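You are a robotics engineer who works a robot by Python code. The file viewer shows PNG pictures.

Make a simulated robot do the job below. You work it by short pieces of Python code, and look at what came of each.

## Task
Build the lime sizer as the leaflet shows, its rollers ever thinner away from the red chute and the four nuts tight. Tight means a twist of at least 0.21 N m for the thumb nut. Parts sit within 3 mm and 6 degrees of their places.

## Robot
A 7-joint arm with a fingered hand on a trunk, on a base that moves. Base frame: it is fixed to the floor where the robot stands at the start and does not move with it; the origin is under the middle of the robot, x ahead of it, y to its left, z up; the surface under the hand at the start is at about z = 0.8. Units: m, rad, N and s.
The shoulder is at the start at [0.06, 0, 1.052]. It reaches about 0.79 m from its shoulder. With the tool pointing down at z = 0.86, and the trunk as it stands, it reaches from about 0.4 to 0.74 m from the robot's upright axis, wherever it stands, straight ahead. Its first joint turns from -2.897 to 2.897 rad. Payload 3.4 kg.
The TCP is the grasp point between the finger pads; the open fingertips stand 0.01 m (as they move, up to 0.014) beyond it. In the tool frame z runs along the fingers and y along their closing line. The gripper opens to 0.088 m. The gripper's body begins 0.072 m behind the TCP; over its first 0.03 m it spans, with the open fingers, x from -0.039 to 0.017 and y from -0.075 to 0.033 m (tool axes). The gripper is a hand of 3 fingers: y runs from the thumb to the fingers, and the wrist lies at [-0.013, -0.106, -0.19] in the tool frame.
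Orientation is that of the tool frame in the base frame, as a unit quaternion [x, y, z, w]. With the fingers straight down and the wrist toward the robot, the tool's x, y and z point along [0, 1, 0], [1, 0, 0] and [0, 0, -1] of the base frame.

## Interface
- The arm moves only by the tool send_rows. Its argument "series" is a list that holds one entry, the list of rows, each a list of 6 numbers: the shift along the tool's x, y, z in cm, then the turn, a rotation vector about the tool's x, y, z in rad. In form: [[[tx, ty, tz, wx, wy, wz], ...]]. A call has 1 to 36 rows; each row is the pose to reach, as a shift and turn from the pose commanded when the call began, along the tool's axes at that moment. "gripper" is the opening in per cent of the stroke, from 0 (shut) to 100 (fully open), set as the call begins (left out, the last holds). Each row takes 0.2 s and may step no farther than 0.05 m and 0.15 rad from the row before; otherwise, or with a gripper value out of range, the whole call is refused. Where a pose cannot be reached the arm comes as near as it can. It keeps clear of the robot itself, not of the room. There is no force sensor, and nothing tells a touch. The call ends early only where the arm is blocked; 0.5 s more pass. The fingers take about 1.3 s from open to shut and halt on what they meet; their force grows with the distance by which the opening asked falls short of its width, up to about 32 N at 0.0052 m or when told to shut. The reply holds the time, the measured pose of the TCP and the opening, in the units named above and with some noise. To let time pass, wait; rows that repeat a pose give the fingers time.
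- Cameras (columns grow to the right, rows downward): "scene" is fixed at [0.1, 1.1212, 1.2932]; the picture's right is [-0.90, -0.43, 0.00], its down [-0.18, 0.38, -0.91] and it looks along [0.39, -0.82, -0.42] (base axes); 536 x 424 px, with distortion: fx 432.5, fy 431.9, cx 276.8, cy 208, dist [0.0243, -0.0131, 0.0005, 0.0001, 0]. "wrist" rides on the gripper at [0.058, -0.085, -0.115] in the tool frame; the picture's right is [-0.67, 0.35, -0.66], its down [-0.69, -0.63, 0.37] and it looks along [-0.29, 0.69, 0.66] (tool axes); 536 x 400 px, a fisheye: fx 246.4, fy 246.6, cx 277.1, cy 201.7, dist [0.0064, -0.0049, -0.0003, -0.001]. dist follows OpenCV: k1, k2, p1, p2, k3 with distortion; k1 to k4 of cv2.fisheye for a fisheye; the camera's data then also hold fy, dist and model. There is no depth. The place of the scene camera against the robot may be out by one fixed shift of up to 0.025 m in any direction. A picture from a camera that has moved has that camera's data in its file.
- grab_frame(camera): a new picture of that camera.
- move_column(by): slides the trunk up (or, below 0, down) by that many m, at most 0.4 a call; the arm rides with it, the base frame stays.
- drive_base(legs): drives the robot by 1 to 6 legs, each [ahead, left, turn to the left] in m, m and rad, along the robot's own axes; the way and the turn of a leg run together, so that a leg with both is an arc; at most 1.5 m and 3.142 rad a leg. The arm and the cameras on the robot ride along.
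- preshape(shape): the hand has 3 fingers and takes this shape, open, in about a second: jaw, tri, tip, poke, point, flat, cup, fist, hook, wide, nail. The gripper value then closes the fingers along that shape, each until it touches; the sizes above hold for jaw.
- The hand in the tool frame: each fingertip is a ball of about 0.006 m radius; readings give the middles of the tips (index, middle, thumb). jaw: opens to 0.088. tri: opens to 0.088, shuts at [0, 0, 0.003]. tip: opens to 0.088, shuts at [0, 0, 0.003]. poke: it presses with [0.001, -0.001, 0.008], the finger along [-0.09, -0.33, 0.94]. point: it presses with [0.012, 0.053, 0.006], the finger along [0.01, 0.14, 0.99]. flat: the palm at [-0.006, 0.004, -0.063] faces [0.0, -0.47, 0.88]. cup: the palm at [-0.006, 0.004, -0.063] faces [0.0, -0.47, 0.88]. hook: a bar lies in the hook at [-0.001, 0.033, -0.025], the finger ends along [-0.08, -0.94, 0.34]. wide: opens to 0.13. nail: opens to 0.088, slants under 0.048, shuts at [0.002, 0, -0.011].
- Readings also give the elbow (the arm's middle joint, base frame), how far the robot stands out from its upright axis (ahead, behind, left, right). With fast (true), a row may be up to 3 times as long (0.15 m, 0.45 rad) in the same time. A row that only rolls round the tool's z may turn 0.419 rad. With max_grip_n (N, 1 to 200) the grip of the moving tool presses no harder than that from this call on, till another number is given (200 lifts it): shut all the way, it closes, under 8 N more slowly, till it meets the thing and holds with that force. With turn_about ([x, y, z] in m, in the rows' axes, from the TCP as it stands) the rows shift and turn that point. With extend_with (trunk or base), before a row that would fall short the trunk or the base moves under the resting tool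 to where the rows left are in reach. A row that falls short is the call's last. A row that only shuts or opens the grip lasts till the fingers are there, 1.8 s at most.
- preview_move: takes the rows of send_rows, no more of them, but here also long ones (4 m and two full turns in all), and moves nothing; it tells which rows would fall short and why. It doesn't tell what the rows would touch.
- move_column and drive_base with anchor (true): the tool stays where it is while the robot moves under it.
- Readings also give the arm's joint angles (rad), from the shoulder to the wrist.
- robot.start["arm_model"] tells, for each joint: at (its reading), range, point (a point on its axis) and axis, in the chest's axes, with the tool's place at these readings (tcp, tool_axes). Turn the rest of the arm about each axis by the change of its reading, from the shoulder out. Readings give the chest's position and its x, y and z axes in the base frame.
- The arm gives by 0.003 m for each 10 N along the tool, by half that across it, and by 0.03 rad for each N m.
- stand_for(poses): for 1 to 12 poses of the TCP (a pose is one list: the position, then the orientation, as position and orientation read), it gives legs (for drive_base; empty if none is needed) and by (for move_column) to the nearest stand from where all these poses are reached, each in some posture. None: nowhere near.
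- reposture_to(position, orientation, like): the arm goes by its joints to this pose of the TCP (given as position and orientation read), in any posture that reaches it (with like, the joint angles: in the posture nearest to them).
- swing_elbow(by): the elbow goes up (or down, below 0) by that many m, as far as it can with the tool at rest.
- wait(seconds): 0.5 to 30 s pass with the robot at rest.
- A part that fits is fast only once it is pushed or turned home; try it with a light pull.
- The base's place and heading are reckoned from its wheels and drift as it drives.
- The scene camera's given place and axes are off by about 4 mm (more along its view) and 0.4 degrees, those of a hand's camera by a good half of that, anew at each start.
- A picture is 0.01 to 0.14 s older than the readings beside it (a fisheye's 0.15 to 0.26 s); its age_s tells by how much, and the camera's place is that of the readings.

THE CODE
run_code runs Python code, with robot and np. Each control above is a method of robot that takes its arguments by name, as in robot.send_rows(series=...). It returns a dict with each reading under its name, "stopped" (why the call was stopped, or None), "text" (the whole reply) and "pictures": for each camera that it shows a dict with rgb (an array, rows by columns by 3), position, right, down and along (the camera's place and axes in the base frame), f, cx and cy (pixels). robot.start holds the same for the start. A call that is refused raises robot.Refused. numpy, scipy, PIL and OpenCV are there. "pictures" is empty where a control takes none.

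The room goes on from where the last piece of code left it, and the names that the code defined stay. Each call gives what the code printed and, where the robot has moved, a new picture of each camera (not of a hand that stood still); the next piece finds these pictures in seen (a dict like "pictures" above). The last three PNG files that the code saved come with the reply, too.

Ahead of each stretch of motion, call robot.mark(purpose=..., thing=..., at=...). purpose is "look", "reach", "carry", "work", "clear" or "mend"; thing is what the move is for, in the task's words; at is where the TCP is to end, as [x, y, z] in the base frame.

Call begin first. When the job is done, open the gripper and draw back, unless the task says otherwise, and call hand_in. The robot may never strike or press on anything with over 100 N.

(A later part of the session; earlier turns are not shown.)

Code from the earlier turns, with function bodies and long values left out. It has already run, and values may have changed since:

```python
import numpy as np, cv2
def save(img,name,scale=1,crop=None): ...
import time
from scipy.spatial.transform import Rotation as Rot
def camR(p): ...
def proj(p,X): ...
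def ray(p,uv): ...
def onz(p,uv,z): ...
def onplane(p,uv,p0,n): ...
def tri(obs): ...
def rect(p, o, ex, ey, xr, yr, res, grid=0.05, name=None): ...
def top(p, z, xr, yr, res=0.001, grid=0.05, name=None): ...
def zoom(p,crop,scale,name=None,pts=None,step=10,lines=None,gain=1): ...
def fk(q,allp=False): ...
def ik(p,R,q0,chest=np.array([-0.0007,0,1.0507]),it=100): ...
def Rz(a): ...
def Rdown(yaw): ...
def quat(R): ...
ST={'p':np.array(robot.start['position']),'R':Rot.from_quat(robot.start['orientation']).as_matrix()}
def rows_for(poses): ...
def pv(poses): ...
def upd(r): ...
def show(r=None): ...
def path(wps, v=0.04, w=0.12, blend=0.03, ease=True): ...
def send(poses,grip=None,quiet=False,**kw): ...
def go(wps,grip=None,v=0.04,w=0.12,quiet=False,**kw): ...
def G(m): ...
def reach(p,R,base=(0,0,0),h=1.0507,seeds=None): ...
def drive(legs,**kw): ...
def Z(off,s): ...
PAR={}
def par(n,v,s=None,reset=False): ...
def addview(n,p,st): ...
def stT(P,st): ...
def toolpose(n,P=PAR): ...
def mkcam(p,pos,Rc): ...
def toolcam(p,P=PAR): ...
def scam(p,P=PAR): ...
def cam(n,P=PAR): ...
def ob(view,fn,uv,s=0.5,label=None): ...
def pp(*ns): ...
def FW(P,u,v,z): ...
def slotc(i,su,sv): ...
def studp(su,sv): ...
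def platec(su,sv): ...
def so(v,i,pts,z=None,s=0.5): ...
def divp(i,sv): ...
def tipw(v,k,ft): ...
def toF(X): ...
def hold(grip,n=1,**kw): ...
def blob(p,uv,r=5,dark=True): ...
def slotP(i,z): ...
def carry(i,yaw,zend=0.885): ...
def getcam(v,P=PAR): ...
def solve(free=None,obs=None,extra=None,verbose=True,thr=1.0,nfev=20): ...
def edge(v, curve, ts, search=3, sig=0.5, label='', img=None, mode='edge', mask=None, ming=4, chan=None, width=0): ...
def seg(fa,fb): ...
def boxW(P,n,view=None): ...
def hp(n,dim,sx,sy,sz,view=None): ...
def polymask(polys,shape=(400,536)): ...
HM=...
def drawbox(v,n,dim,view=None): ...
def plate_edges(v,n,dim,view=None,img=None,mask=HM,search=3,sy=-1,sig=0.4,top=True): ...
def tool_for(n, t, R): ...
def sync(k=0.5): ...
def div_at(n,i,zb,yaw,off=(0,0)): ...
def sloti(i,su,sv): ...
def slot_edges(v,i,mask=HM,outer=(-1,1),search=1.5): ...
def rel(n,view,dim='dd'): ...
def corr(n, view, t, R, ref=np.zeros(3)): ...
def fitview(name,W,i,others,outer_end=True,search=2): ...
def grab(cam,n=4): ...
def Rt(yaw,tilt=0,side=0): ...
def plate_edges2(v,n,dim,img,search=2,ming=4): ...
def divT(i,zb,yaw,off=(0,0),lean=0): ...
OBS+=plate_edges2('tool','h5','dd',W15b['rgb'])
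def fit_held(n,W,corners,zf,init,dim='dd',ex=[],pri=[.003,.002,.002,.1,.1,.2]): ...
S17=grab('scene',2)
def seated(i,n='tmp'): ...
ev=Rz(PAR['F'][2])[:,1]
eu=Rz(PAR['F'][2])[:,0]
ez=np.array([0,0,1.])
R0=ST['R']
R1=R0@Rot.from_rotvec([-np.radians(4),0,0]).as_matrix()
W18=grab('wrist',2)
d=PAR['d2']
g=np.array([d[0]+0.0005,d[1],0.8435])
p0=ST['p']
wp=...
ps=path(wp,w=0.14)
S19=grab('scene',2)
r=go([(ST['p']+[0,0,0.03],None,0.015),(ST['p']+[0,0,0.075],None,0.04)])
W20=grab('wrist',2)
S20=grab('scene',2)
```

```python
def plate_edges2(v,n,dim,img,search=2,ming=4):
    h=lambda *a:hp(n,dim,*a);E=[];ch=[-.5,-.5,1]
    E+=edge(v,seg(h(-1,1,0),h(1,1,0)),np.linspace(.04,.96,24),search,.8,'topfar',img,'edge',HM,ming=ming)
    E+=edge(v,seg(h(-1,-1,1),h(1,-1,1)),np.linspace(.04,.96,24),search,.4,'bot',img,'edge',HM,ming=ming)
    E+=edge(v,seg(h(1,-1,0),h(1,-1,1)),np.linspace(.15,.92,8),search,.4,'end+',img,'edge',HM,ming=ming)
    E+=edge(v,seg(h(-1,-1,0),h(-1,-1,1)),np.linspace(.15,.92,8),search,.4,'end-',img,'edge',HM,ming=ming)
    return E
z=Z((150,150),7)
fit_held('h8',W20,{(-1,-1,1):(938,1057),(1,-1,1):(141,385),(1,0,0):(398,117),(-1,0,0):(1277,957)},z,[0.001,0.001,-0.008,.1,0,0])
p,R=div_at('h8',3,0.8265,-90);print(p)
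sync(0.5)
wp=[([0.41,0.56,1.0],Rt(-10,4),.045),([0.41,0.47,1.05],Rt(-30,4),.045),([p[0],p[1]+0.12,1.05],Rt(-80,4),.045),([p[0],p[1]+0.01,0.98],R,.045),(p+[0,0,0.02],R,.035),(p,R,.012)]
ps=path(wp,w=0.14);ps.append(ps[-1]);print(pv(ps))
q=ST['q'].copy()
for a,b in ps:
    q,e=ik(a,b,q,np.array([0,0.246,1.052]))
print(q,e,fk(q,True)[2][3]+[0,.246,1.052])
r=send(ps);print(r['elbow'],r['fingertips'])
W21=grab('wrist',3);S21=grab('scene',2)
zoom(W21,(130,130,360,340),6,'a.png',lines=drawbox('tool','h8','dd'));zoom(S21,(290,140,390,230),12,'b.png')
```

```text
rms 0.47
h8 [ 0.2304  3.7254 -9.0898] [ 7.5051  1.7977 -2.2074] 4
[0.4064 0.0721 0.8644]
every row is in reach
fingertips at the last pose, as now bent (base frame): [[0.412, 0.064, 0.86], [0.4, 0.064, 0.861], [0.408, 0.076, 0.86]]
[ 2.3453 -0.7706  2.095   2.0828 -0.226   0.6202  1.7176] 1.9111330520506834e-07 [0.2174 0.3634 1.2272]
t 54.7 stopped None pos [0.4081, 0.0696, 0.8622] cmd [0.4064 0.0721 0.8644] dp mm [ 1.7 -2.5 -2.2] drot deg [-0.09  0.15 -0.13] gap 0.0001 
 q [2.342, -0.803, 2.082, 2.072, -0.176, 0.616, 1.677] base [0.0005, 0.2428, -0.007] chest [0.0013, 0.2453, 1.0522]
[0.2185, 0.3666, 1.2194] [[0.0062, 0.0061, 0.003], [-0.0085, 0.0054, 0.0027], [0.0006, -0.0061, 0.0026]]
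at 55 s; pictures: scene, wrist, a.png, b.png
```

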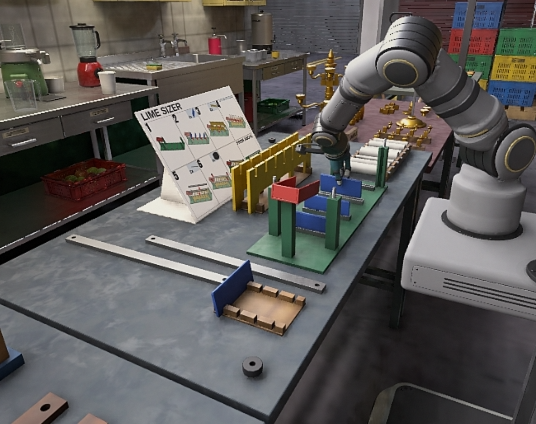

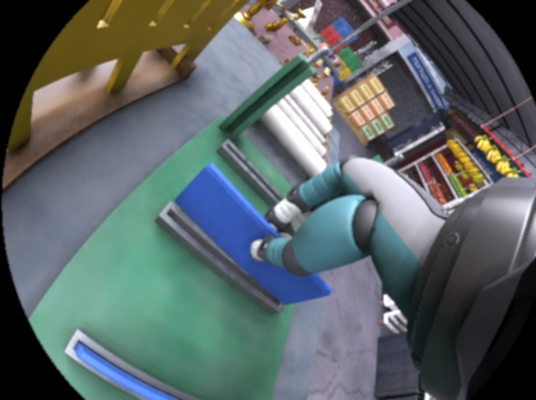

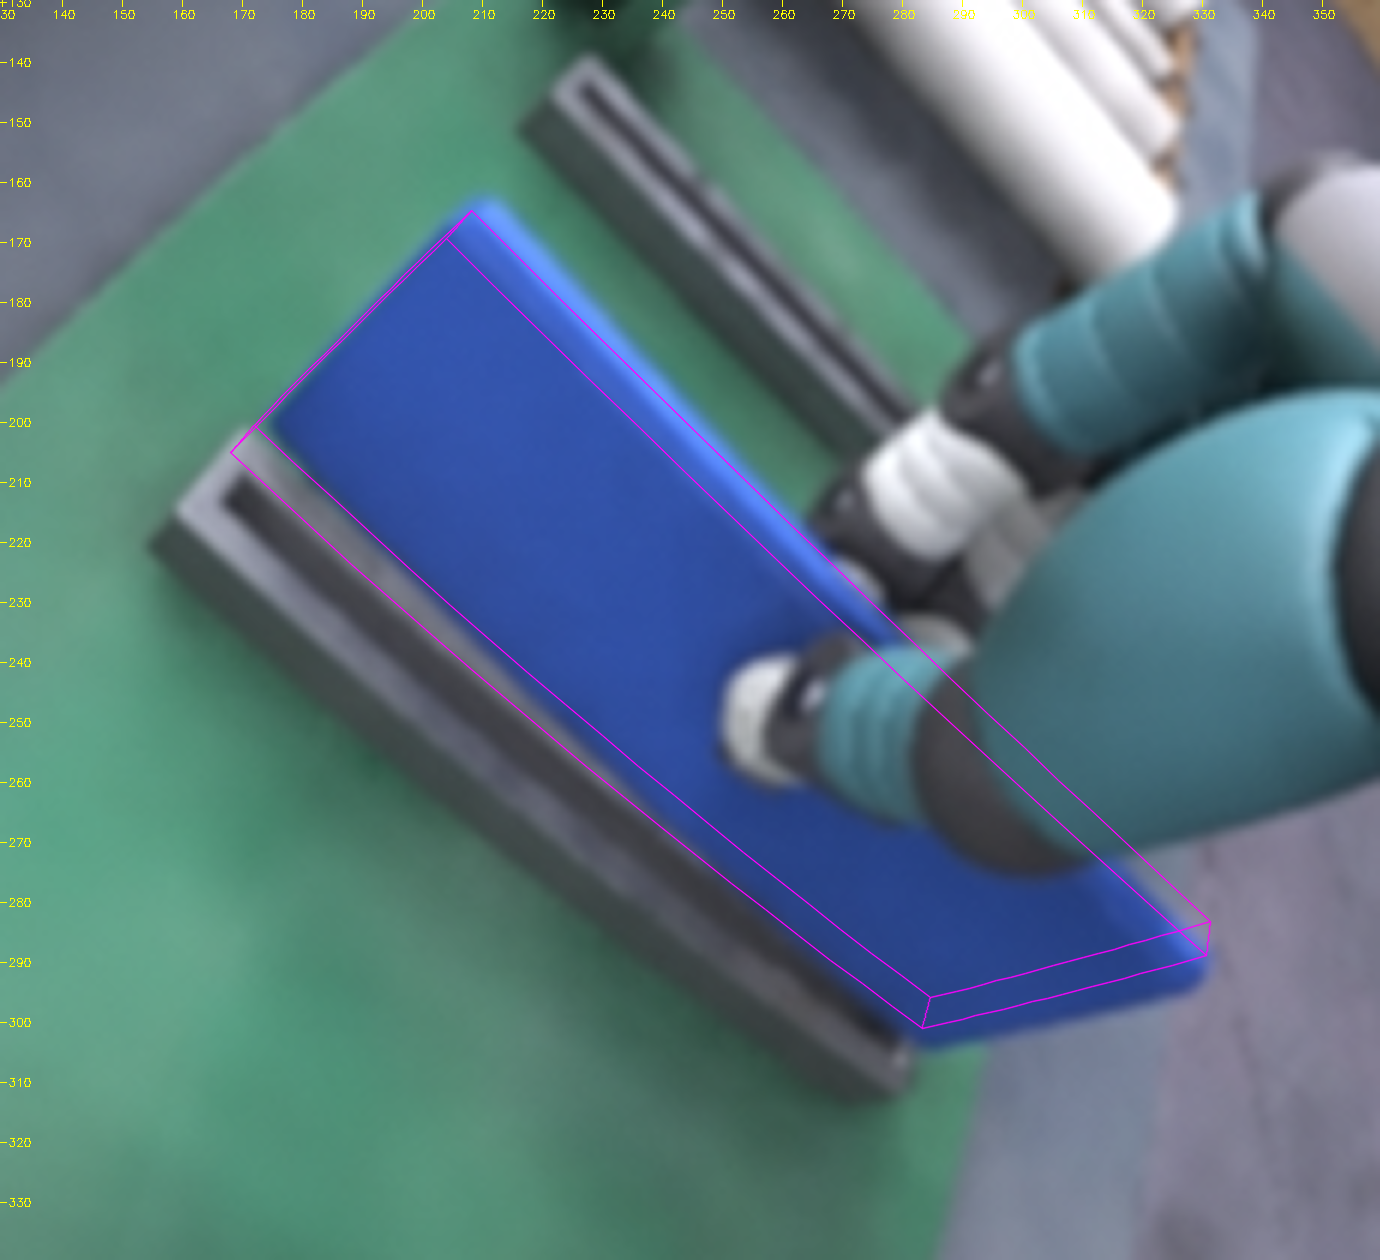

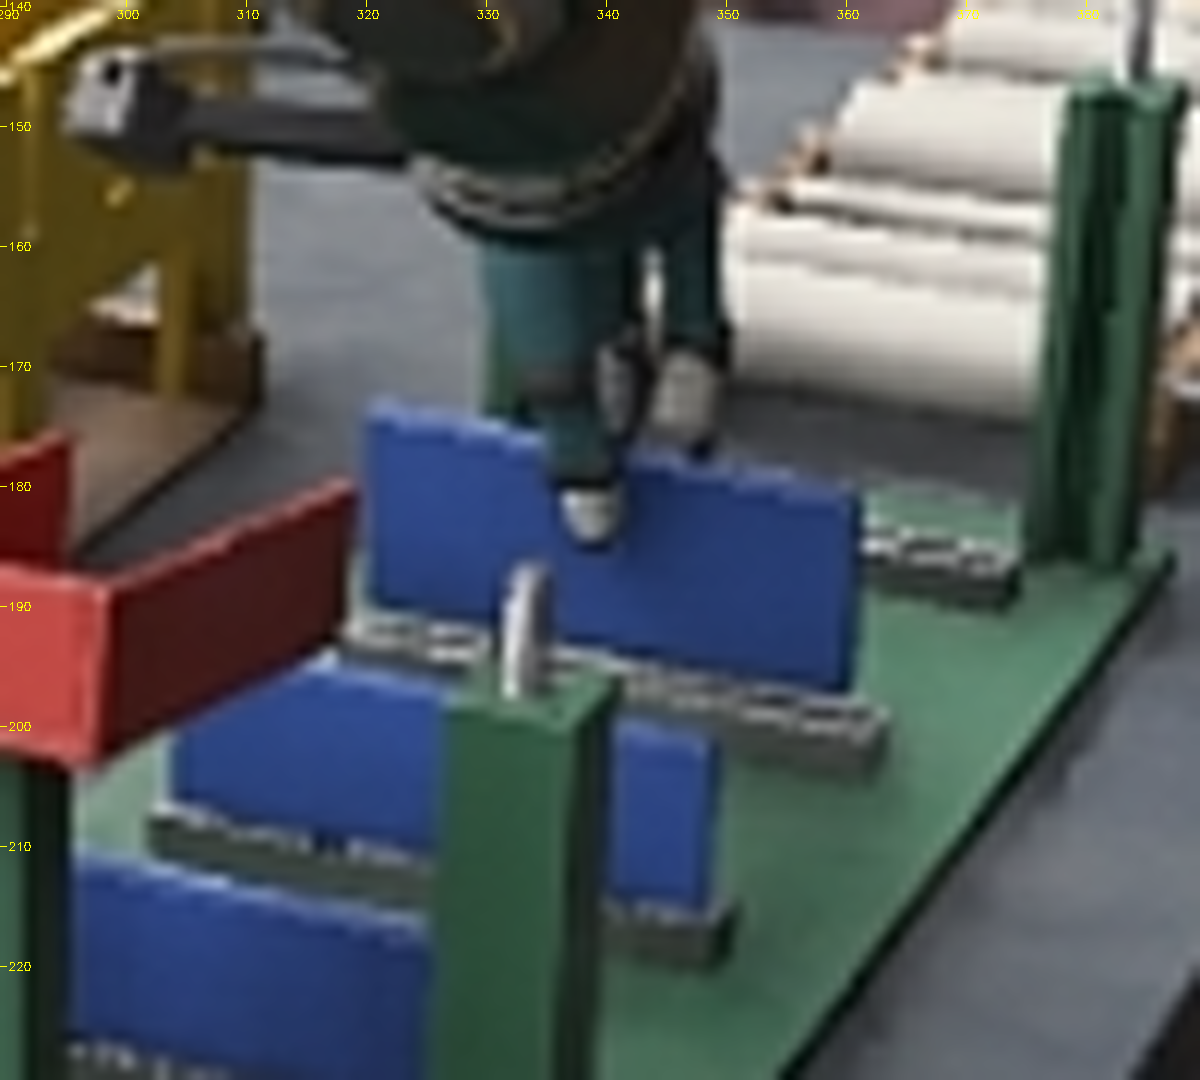

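```python
addview('W21',W21,1);n0=len(OBS)
z=Z((130,130),6)
ob('W21',slotc(3,1,1),z(172,512),.7);ob('W21',slotc(3,1,-1),z(245,427),.7);ob('W21',slotc(4,1,1),z(548,92),.7);ob('W21',slotc(4,1,-1),z(590,53),.7);ob('W21',sloti(3,1,1),z(218,502),.7);ob('W21',slotc(3,-1,1),z(898,1090),1)
solve(['v_W21'],OBS[n0:],[])
t=np.linspace(.05,.95,24)
E=slot_edges('W21',4)+edge('W21',seg(slotc(3,-1,1),slotc(3,1,1)),t,1.5,.4,'out',mask=HM,ming=2)+edge('W21',seg(sloti(3,-1,1),sloti(3,1,1)),t,1.5,.4,'in',mask=HM,ming=2)
for s in(-1,1):E+=edge('W21',seg(slotc(2,-1,s),slotc(2,1,s)),np.linspace(.5,.95,10),2.5,.6,'out2',mask=HM)
E+=edge('W21',seg(slotc(2,1,-1),slotc(2,1,1)),[.25,.5,.75],2.5,.6,'out2e',mask=HM)+edge('W21',seg(slotc(3,1,-1),slotc(3,1,1)),[.25,.5,.75],2,.4,'out3e',mask=HM)+edge('W21',seg(sloti(3,1,-1),sloti(3,1,1)),[.4,.6],2,.4,'in3e',mask=HM)
OBS+=E
fit_held('h9',W21,{(-1,-1,1):(925,1053),(1,-1,1):(265,425),(1,0,0):(478,195),(-1,0,0):(1210,975)},z,PAR['h8'],pri=[.002,.002,.001,.1,.1,.2])
OBS+=plate_edges2('tool','h9','dd',W21['rgb'])
z=Z((290,140),12)
ob('S',hp('h9','dd',1,-1,1,'W21'),z(366,600),.5,'h9');ob('S',hp('h9','dd',-1,-1,1,'W21'),z(852,697),.5,'h9');ob('S',hp('h9','dd',1,0,0,'W21'),z(366,398),.5,'h9');ob('S',hp('h9','dd',-1,0,0,'W21'),z(864,487),.5,'h9')
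t0=time.time();solve(thr=1.7);print(time.time()-t0);pp('he','dd','h9','F','slot','slotv','v_W21');print(rel('h9','W21'))
L=drawbox('tool','h9','dd')+[proj(cam('W21'),seg(sloti(3,-1,s),sloti(3,1,s))(PAR,np.linspace(0,1,20))) for s in(-1,1)]
zoom(W21,(140,150,350,330),7,'a.png',lines=L,gain=1.3)
```

```text
rms 0.58
   W21 None [279.2 311.2] [1.1 1.4]
rms 0.413
h9 [ 0.8355  3.5313 -9.2197] [5.6482 0.0105 3.0642] 4
rms 0.37
   tool tip0 [269.2 223.2] [-1.9  0.4]
   tool tip1 [282.4 237.2] [-2.  -1.7]
   tool tip2 [251.6 264. ] [0.1 3.8]
   W4 d0 t- [325.9 291.9] [2.4 0. ]
   W13 n1 [ 38.8 213.6] [0.  1.9]
   W21 None [279.2 311.2] [1.3 1.7]
17.571390390396118
he [ 0.0018 -0.0031 -0.003   0.0029 -0.0067  0.0022] +- [0.0004 0.0004 0.0006 0.0012 0.0012 0.0013]
dd [0.121  0.0051 0.0479] +- [0.0004 0.0004 0.0004]
h9 [ 0.0011  0.0037 -0.0095  0.0941 -0.0021  0.0553] +- [0.0004 0.0006 0.0007 0.0102 0.0072 0.0064]
F [ 0.408   0.1244 -0.031 ] +- [0.0003 0.0004 0.0013]
slot [0.0643 0.008  0.8179] +- [0.0002 0.     0.0006]
slotv [ 0.1616  0.0532 -0.0547 -0.1627] +- [0.0005 0.0003 0.0003 0.0005]
v_W21 [ 0.0002 -0.0003  0.0004  0.0005  0.0005 -0.0005] +- [0.0005 0.0005 0.0003 0.0014 0.0014 0.001 ]
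[[-0.0578 -0.0522  0.8263]
 [ 0.0626 -0.0636  0.8228]
 [-0.0562 -0.0505  0.8742]
 [ 0.0642 -0.0618  0.8707]]
at 55 s; pictures: a.png
```

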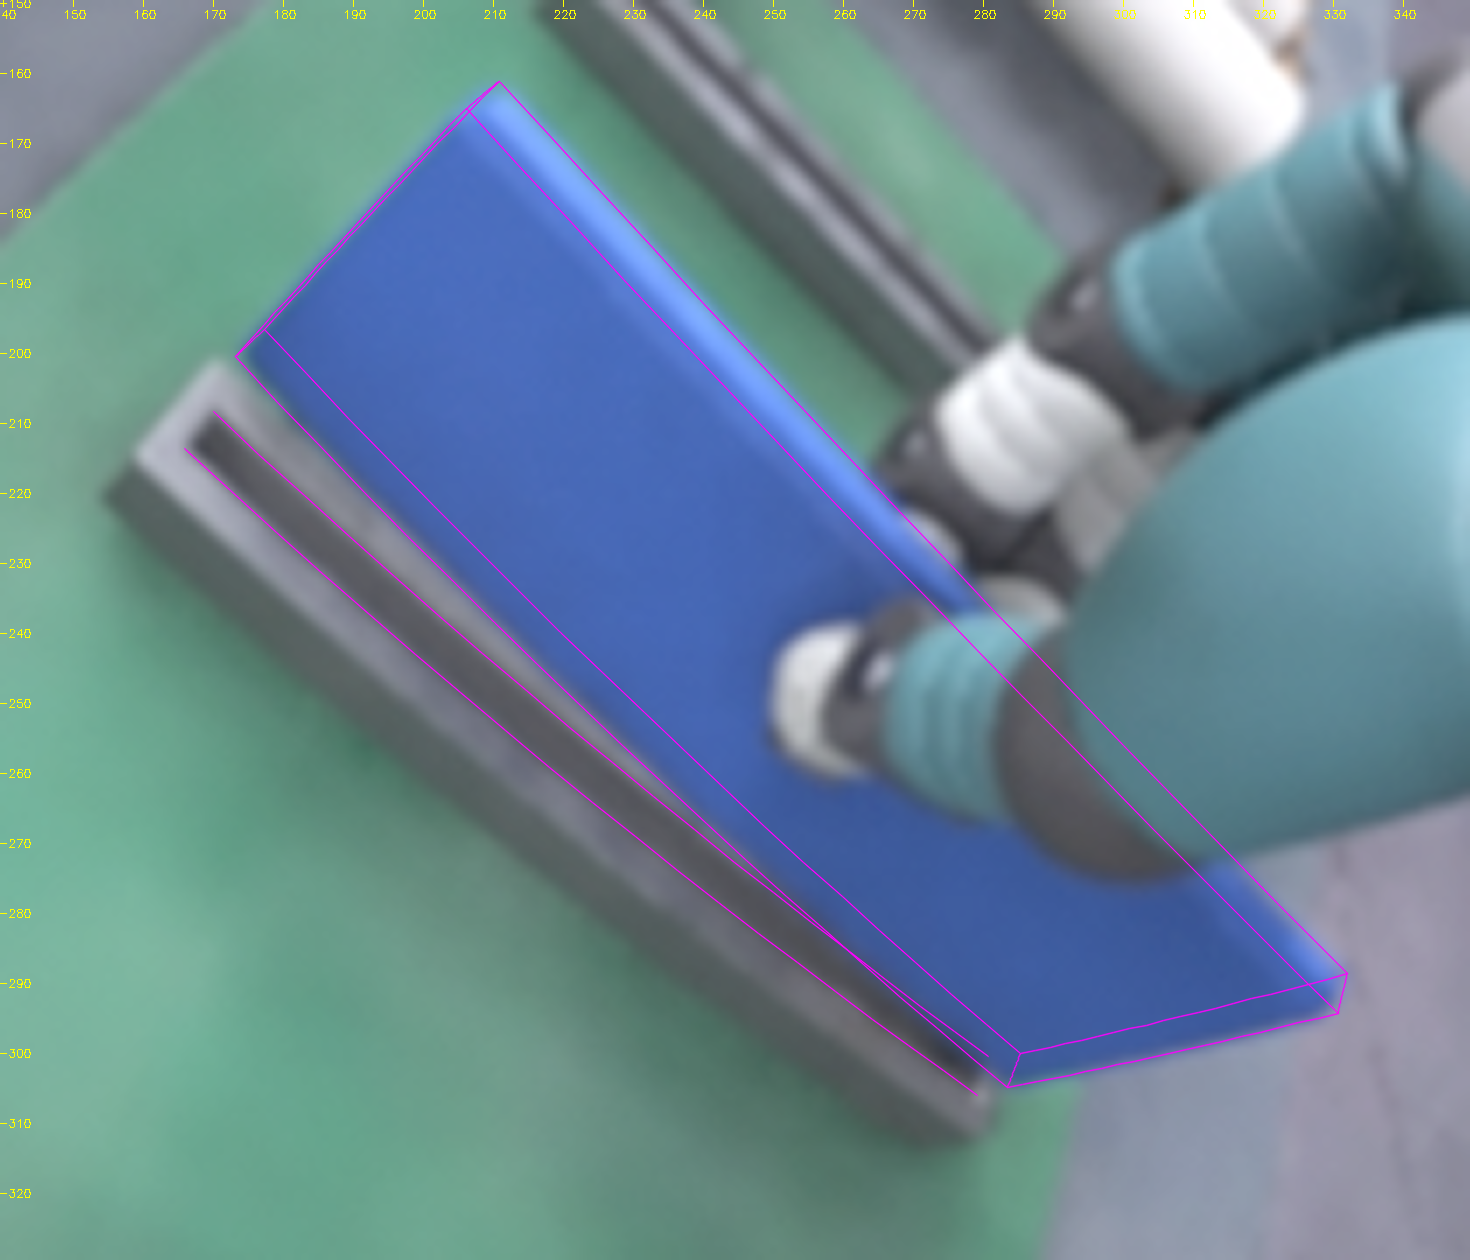

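```python
p,R=corr('h9','W21',*divT(3,0.8205,-90));print(p-ST['p'])
ps=path([(p,R)],v=0.004,w=0.04,ease=False);ps.append(ps[-1]);r=send(ps);print(r['fingertips'])
def fitview2(name,W,i,sgn,others,search=2.5):
    # sgn: side of the slot that faces the camera (+1 / -1 in v)
    addview(name,W,ST.get('st',1))
    for it in range(2):
        E=[];t=np.linspace(.05,.95,24)
        for j in others:
            for s in(-1,1):E+=edge(name,seg(slotc(j,-1,s),slotc(j,1,s)),t,search,.5,'o%d'%j,mask=HM,ming=5)
            E+=edge(name,seg(slotc(j,sgn,-1),slotc(j,sgn,1)),[.25,.5,.75],search,.4,'oe%d'%j,mask=HM,ming=5)
        E+=edge(name,seg(slotc(i,-1,sgn),slotc(i,1,sgn)),t,search,.4,'out',mask=HM,ming=2)
        for s in(-1,1):E+=edge(name,seg(slotc(i,s,sgn),slotc(i,s,-sgn)),[.15,.3,.45],search,.4,'outend',mask=HM,ming=4)
        solve(['v_'+name],E,[],verbose=it==1);search=1.5
W22=grab('wrist',3);S22=grab('scene',2)
fitview2('W22',W22,3,1,[4,2]);fit_held('h10',W22,{},None,PAR['h9'],pri=[.001,.001,.0005,.05,.03,.1]);print(rel('h10','W22'))
L=drawbox('tool','h10','dd')+[proj(cam('W22'),seg(f(3,-1,s),f(3,1,s))(PAR,np.linspace(0,1,20))) for s in(-1,1) for f in (sloti,slotc)]
zoom(W22,(140,150,350,330),7,'a.png',lines=L,gain=1.3);zoom(W22,(140,150,350,330),7,'b.png',gain=1.3)
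```

```text
[-0.0039  0.0018 -0.004 ]
t 55.7 stopped None pos [0.405, 0.0729, 0.8581] cmd [0.4025 0.0739 0.8605] dp mm [ 2.5 -1.  -2.4] drot deg [-0.04 -0.14  0.01] gap 0.0001 
 q [2.32, -0.745, 2.065, 2.161, -0.201, 0.478, 1.635] base [0.0005, 0.2429, -0.007] chest [0.0011, 0.2453, 1.0522]
[[0.0062, 0.0061, 0.003], [-0.0085, 0.0054, 0.0027], [0.0006, -0.0061, 0.0026]]
rms 0.35
   edge W22 oe4 3 -0.91 0.09
rms 0.615
h10 [ 1.0042  3.6151 -9.852 ] [ 5.9864 -0.2079  2.4561] 4
[[-0.0599 -0.0548  0.8193]
 [ 0.0611 -0.0534  0.8195]
 [-0.0599 -0.0553  0.8673]
 [ 0.0611 -0.0539  0.8675]]
at 56 s; pictures: scene, wrist, a.png, b.png
```

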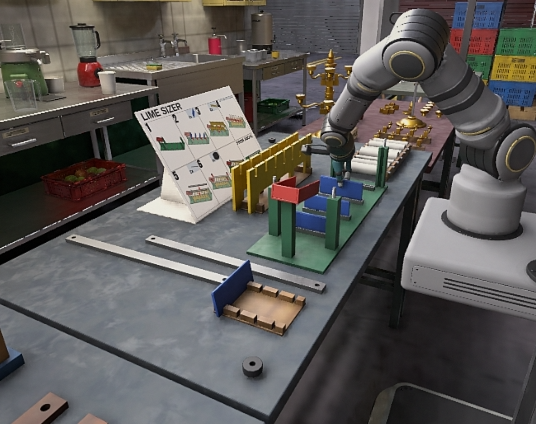

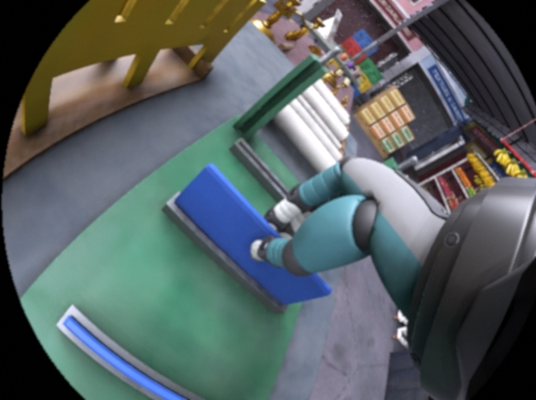

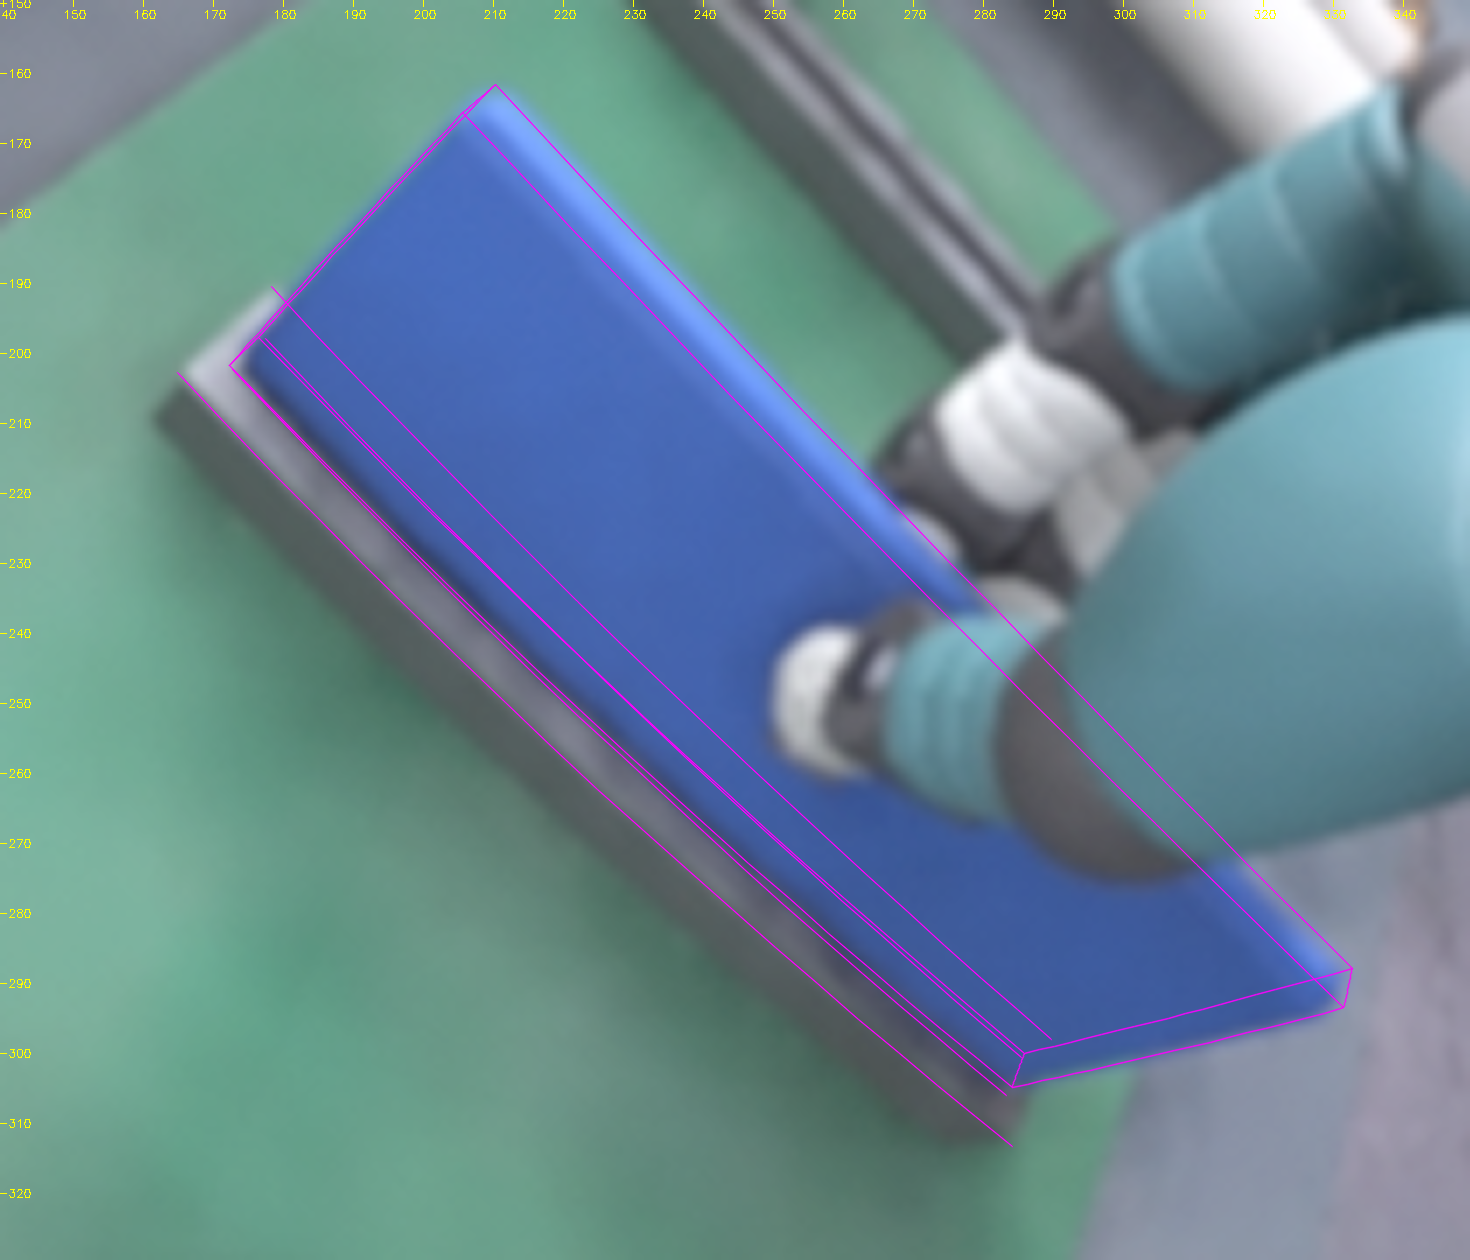

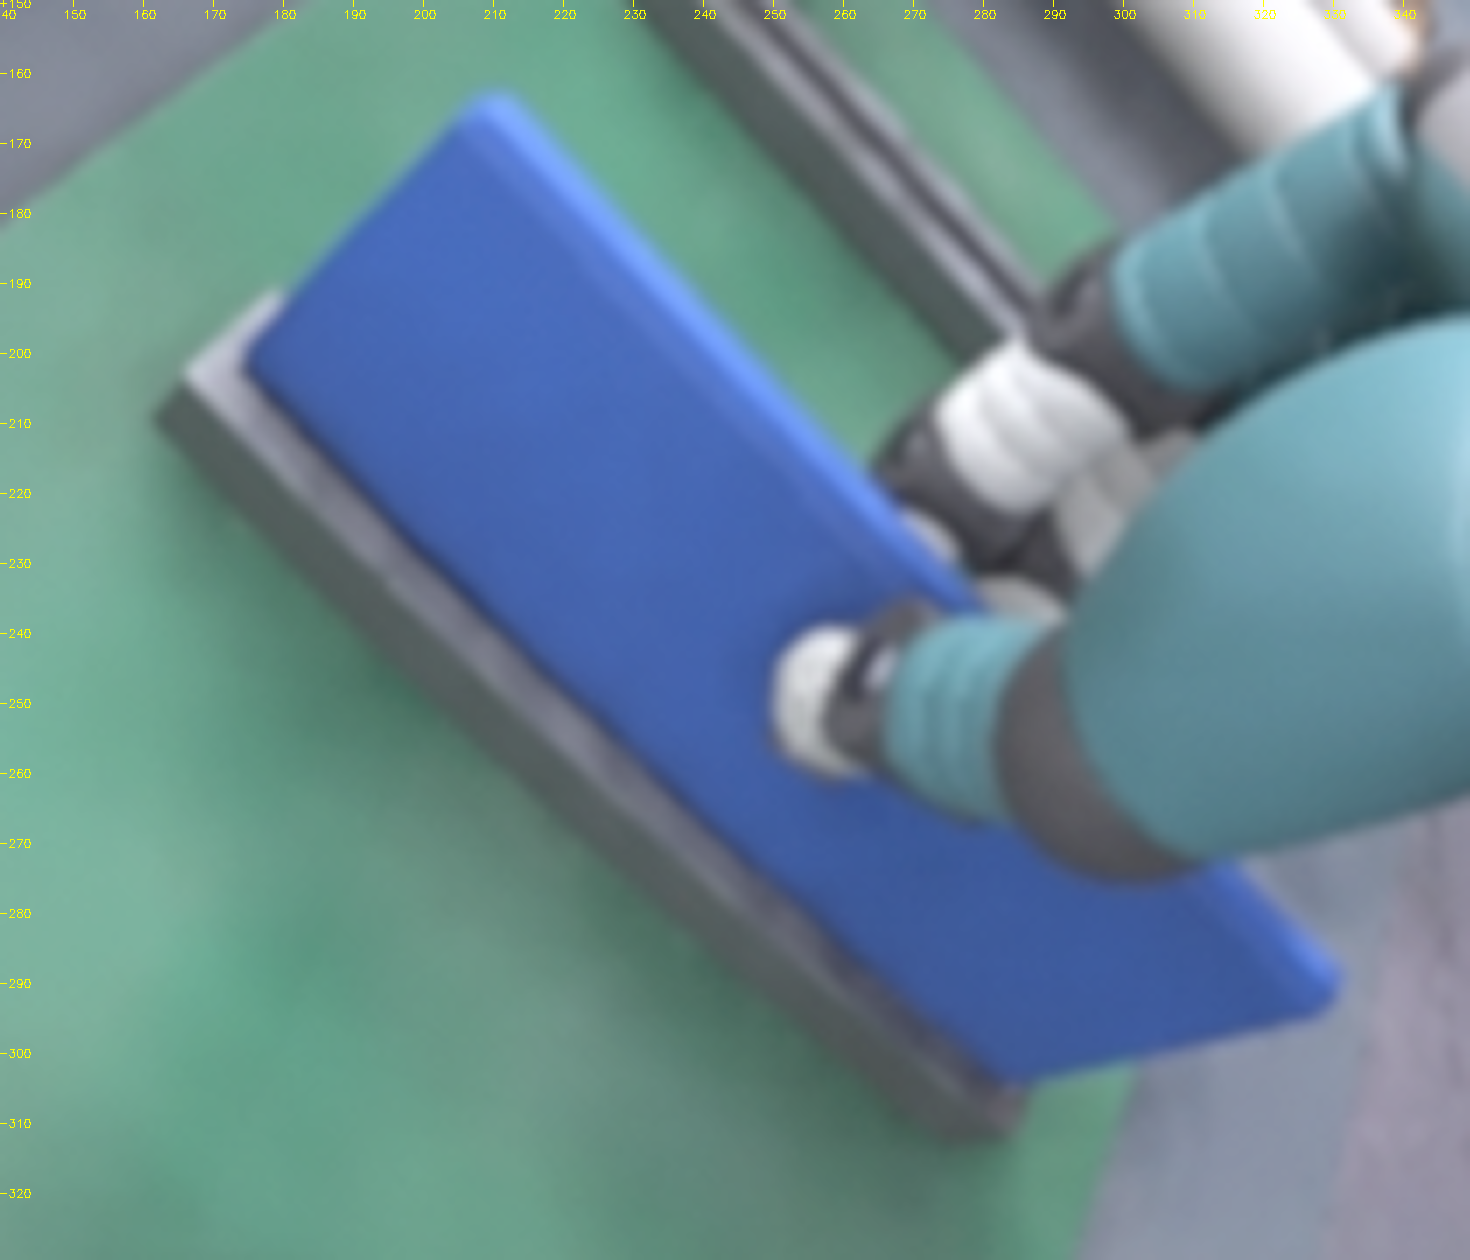

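```python
print(rel('h9','W22'))
p,R=corr('h9','W22',*divT(3,0.8195,-90));print(p-ST['p'])
p[2]=ST['p'][2]
robot.mark(purpose='work',thing='blue divider 3 into its slot',at=(p-0.013*ez).tolist())
r=send([(p-dz*ez,ST['R']) for dz in(0.0005,0.002,0.004,0.007,0.011,0.0145)]);print(r['fingertips'])
W23=grab('wrist',2);S23=grab('scene',2)
zoom(W23,(140,150,350,330),7,'a.png',lines=drawbox('tool','h9','dd'),gain=1.3);zoom(S23,(290,160,390,230),12,'b.png',lines=seated(3))
```

```text
[[-0.0597 -0.0547  0.8188]
 [ 0.0613 -0.0548  0.8193]
 [-0.0598 -0.0547  0.8668]
 [ 0.0612 -0.0548  0.8672]]
[-0.0007  0.0001  0.0004]
t 57.5 stopped None pos [0.4026, 0.0721, 0.8462] cmd [0.4019 0.074  0.846 ] dp mm [ 0.7 -1.9  0.2] drot deg [ 0.07 -0.14  0.01] gap 0.0001 
 q [2.339, -0.78, 2.091, 2.162, -0.182, 0.447, 1.644] base [0.0005, 0.2428, -0.007] chest [0.0009, 0.2454, 1.0523]
[[0.0062, 0.0061, 0.003], [-0.0085, 0.0054, 0.0027], [0.0006, -0.0061, 0.0026]]
at 57 s; pictures: scene, wrist, a.png, b.png
```

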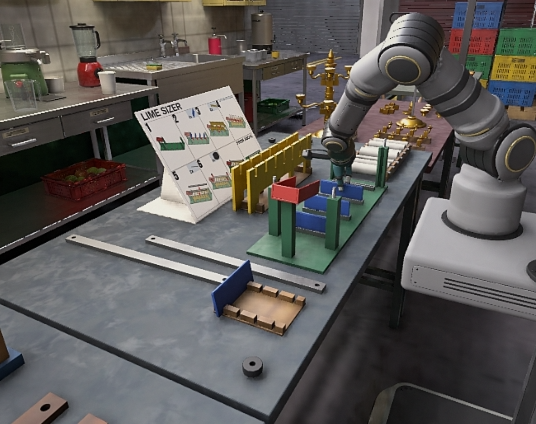

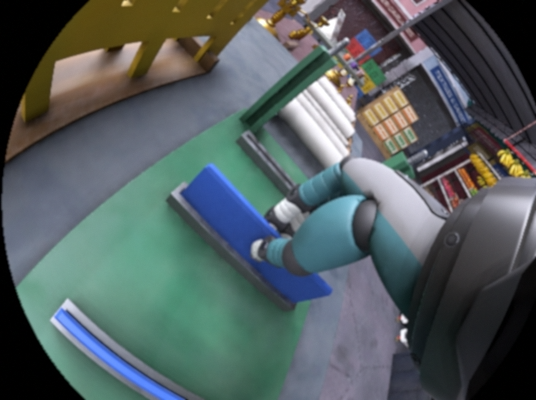

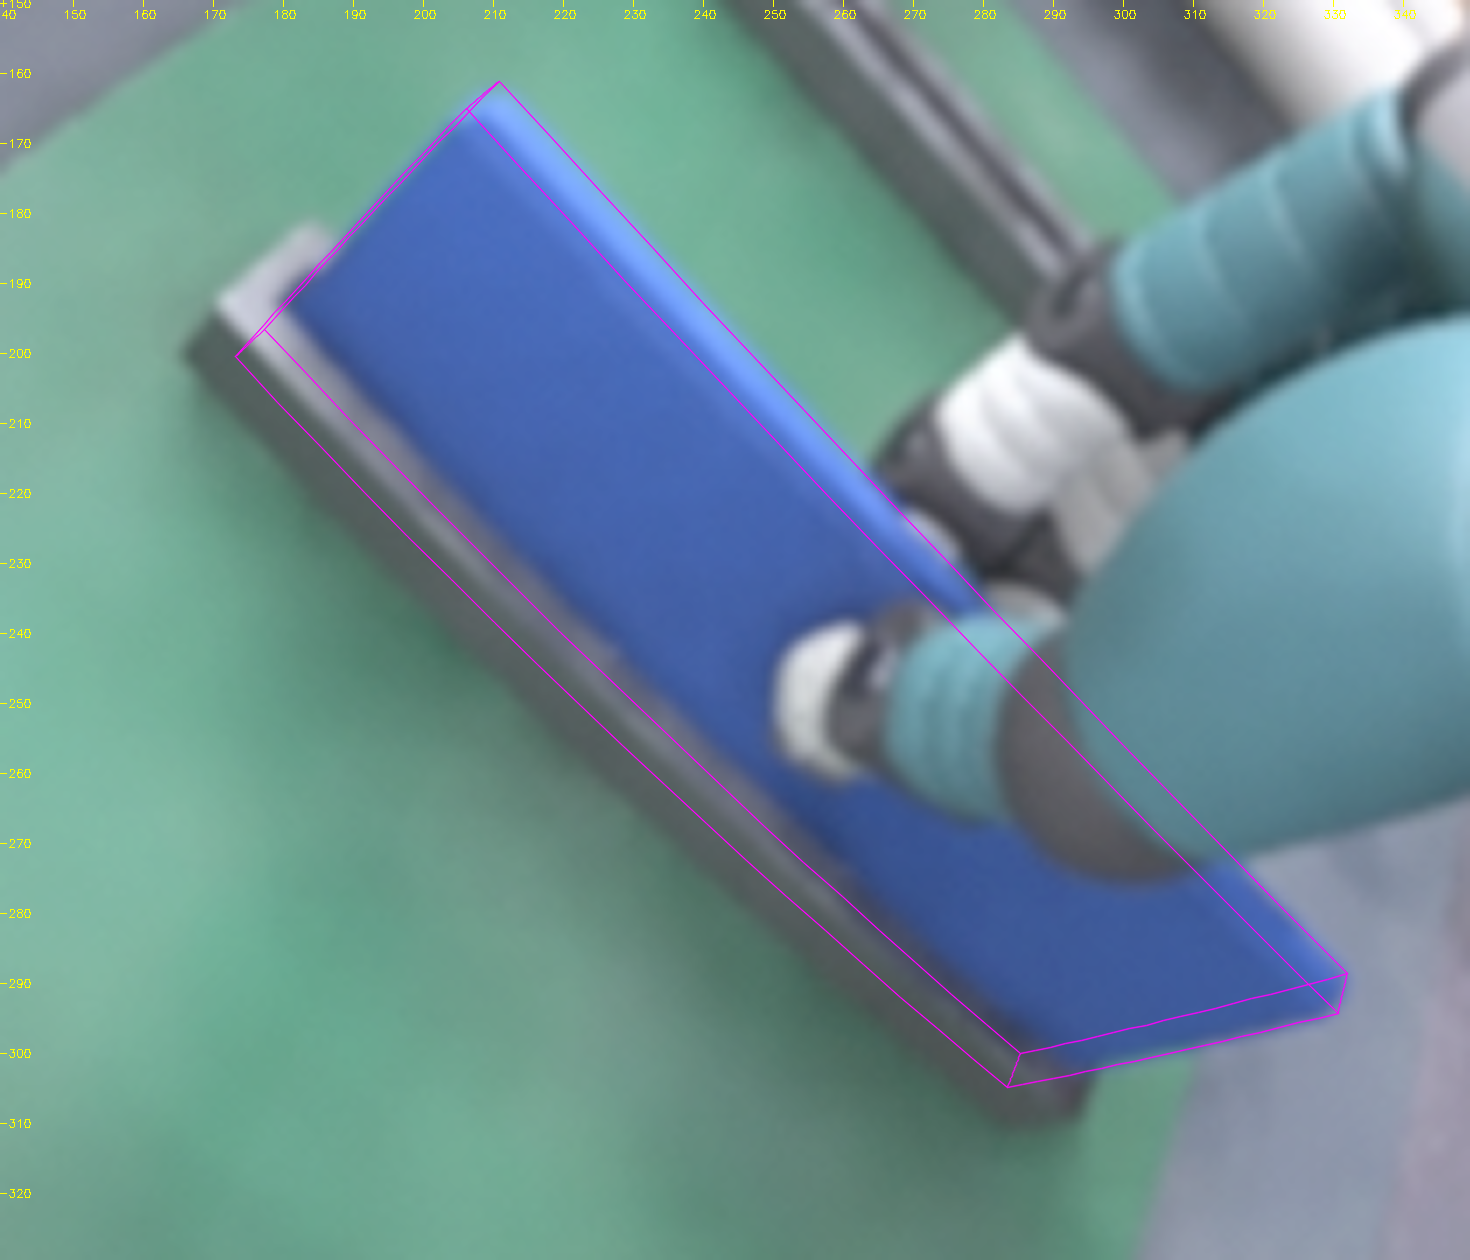

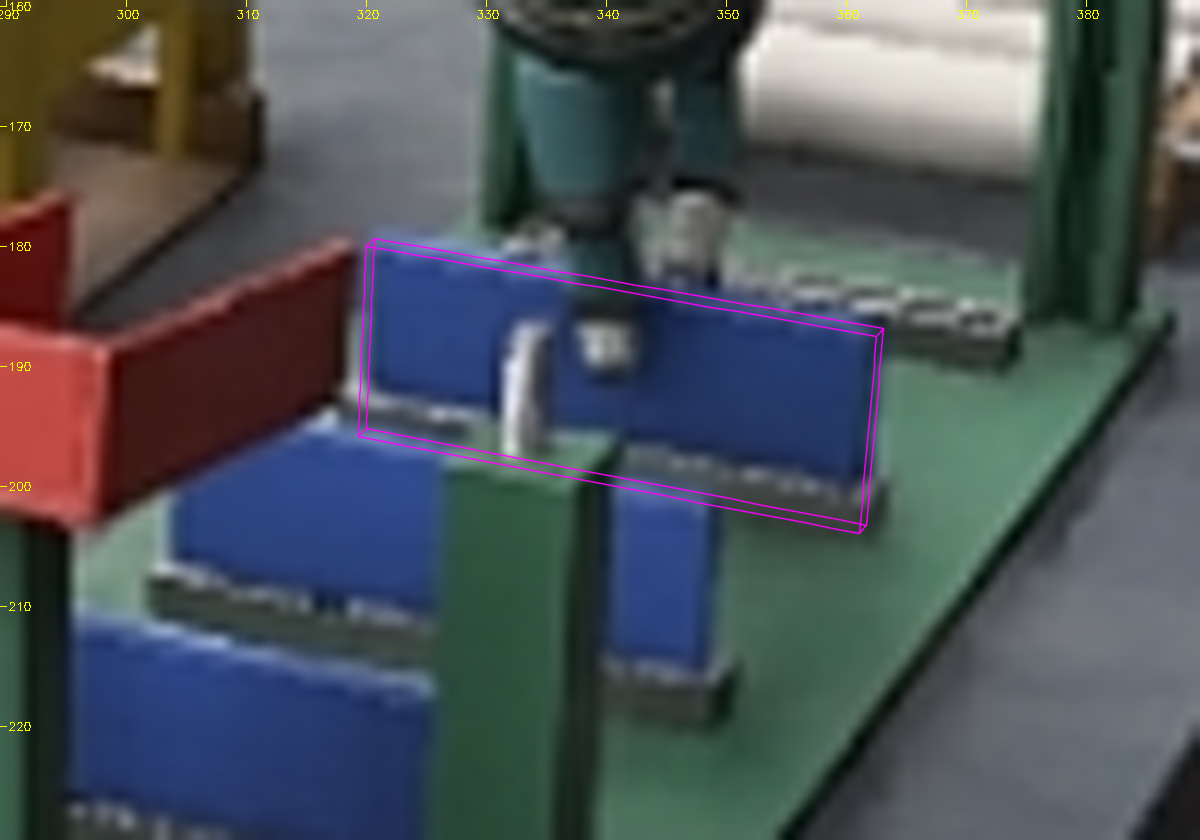

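```python
z=Z((205,190),8)
a=divp(3,1)(PAR);print(a,onplane(cam('S'),z(60,828),a,ev));
X=onplane(cam('S'),z(60,828),a,ev);dx=(X-a)@eu;print(dx)
d=PAR['d3'];g=np.array([d[0]+dx*0.75,d[1]+0.001,0.8435])
p0=ST['p']+[0,0,0.001]
robot.mark(purpose='clear',thing='blue divider 3',at=(p0+0.06*ez).tolist())
r=send([(p0+dz*ez,ST['R']) for dz in(0,0.001,0.008,0.025,0.06)],grip=G(0.018))
robot.mark(purpose='reach',thing='blue divider 4',at=g.tolist())
sync(0.5)
wp=[([p0[0],p0[1]+0.01,0.98],Rt(-88,4),.045),([0.41,0.20,1.04],Rt(-75,4),.045),([0.43,0.47,1.04],Rt(-25,2),.045),([g[0],g[1]-0.01,0.98],Rt(-3,0),.045),(g+[0,0,0.035],Rt(0,0),.04),(g+[0,0,0.022],Rt(0,0),.015)]
ps=path(wp,w=0.14);print(pv(ps))
r=send(ps);print(r['elbow'])
W24=grab('wrist',2);S24=grab('scene',2)
zoom(S24,(185,170,385,345),6,'b.png',lines=seated(1)+seated(2)+seated(3))
```

```text
[0.4456 0.6324 0.8525] [0.453  0.6322 0.8508]
0.00738893913625487
t 59.1 stopped None pos [0.4025, 0.0737, 0.9066] cmd [0.4019 0.074  0.907 ] dp mm [ 0.6 -0.3 -0.4] drot deg [ 0.07 -0.02  0.  ] gap 0.0164 
 q [2.206, -0.613, 1.923, 2.161, -0.271, 0.593, 1.595] base [0.0005, 0.2429, -0.007] chest [0.0012, 0.2454, 1.0526]
every row is in reach
fingertips at the last pose, as now bent (base frame): [[0.465, 0.578, 0.861], [0.464, 0.563, 0.86], [0.433, 0.574, 0.861]]
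t 63.3 stopped None pos [0.4499, 0.5728, 0.8653] cmd [0.4495 0.574  0.8655] dp mm [ 0.4 -1.2 -0.2] drot deg [-0.33 -0.16 -0.01] gap 0.0164 
 q [1.662, -0.798, 2.325, 1.719, 0.056, 0.412, 0.934] base [0.0005, 0.2428, -0.007] chest [-0.0005, 0.2457, 1.0518]
[0.105, 0.4441, 1.2188]
at 63 s; pictures: scene, wrist, b.png
```

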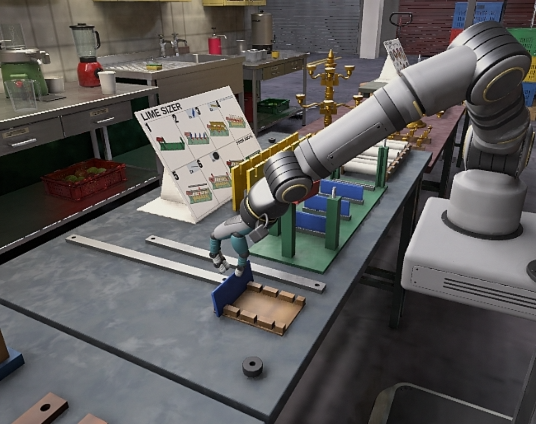

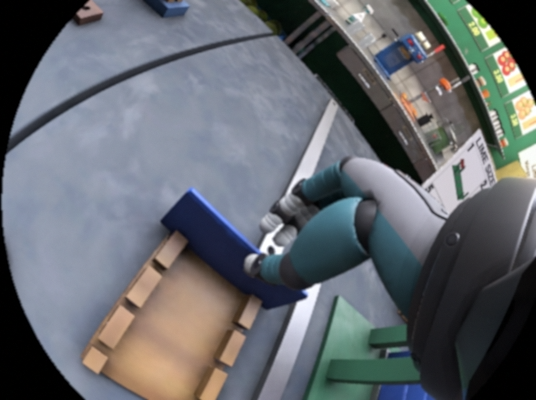

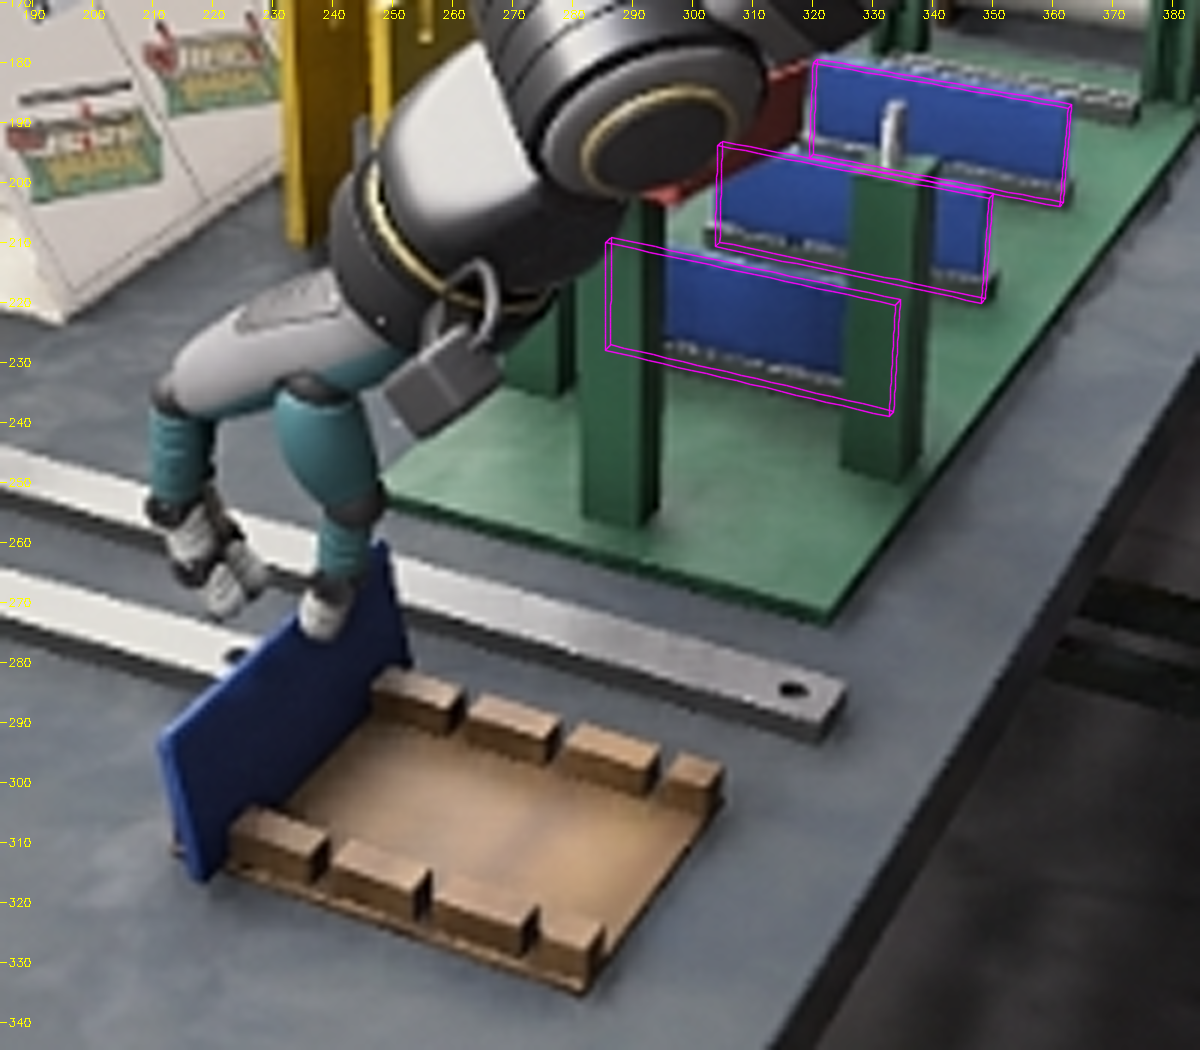

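```python
g2=g+[-0.003,0.0005,0]
r=go([(g+[-0.001,0,0.010],None,.012),(g2,None,.008)],ease=False)
r=hold(0,max_grip_n=25);print(r['fingertips'])
robot.mark(purpose='carry',thing='blue divider 4',at=slotP(4,0.85).tolist())
r=go([(ST['p']+[0,0,0.03],None,0.015),(ST['p']+[0,0,0.075],None,0.04)]);print(r['fingertips'])
W25=grab('wrist',2);S25=grab('scene',2)
zoom(W25,(150,150,350,320),7,'a.png',lines=drawbox('tool','h9','dd'))
```

```text
t 64.5 stopped None pos [0.4471, 0.5726, 0.8432] cmd [0.4465 0.5745 0.8435] dp mm [ 0.6 -1.9 -0.3] drot deg [-0.16 -0.16 -0.01] gap 0.0164 
 q [1.667, -0.852, 2.344, 1.723, 0.08, 0.368, 0.951] base [0.0005, 0.2429, -0.007] chest [-0.0005, 0.2457, 1.0518]
t 66.1 stopped None pos [0.447, 0.573, 0.8432] cmd [0.4465 0.5745 0.8435] dp mm [ 0.5 -1.5 -0.3] drot deg [-0.33 -0.16 -0.01] gap 0.0001 
 q [1.667, -0.852, 2.344, 1.721, 0.08, 0.37, 0.949] base [0.0005, 0.2429, -0.007] chest [-0.0006, 0.2458, 1.0518]
[[0.0047, 0.0051, 0.0027], [-0.0111, 0.0054, 0.0028], [-0.0006, -0.0062, 0.0021]]
t 67.6 stopped None pos [0.4467, 0.5733, 0.9175] cmd [0.4465 0.5745 0.9185] dp mm [ 0.2 -1.2 -1. ] drot deg [-0.16 -0.16 -0.01] gap 0.0001 
 q [1.623, -0.674, 2.281, 1.707, -0.014, 0.525, 0.927] base [0.0005, 0.2429, -0.007] chest [0.0002, 0.2462, 1.0512]
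[[0.0047, 0.0051, 0.0027], [-0.0088, 0.0053, 0.003], [-0.0003, -0.0066, 0.0009]]
at 68 s; pictures: scene, wrist, a.png
```

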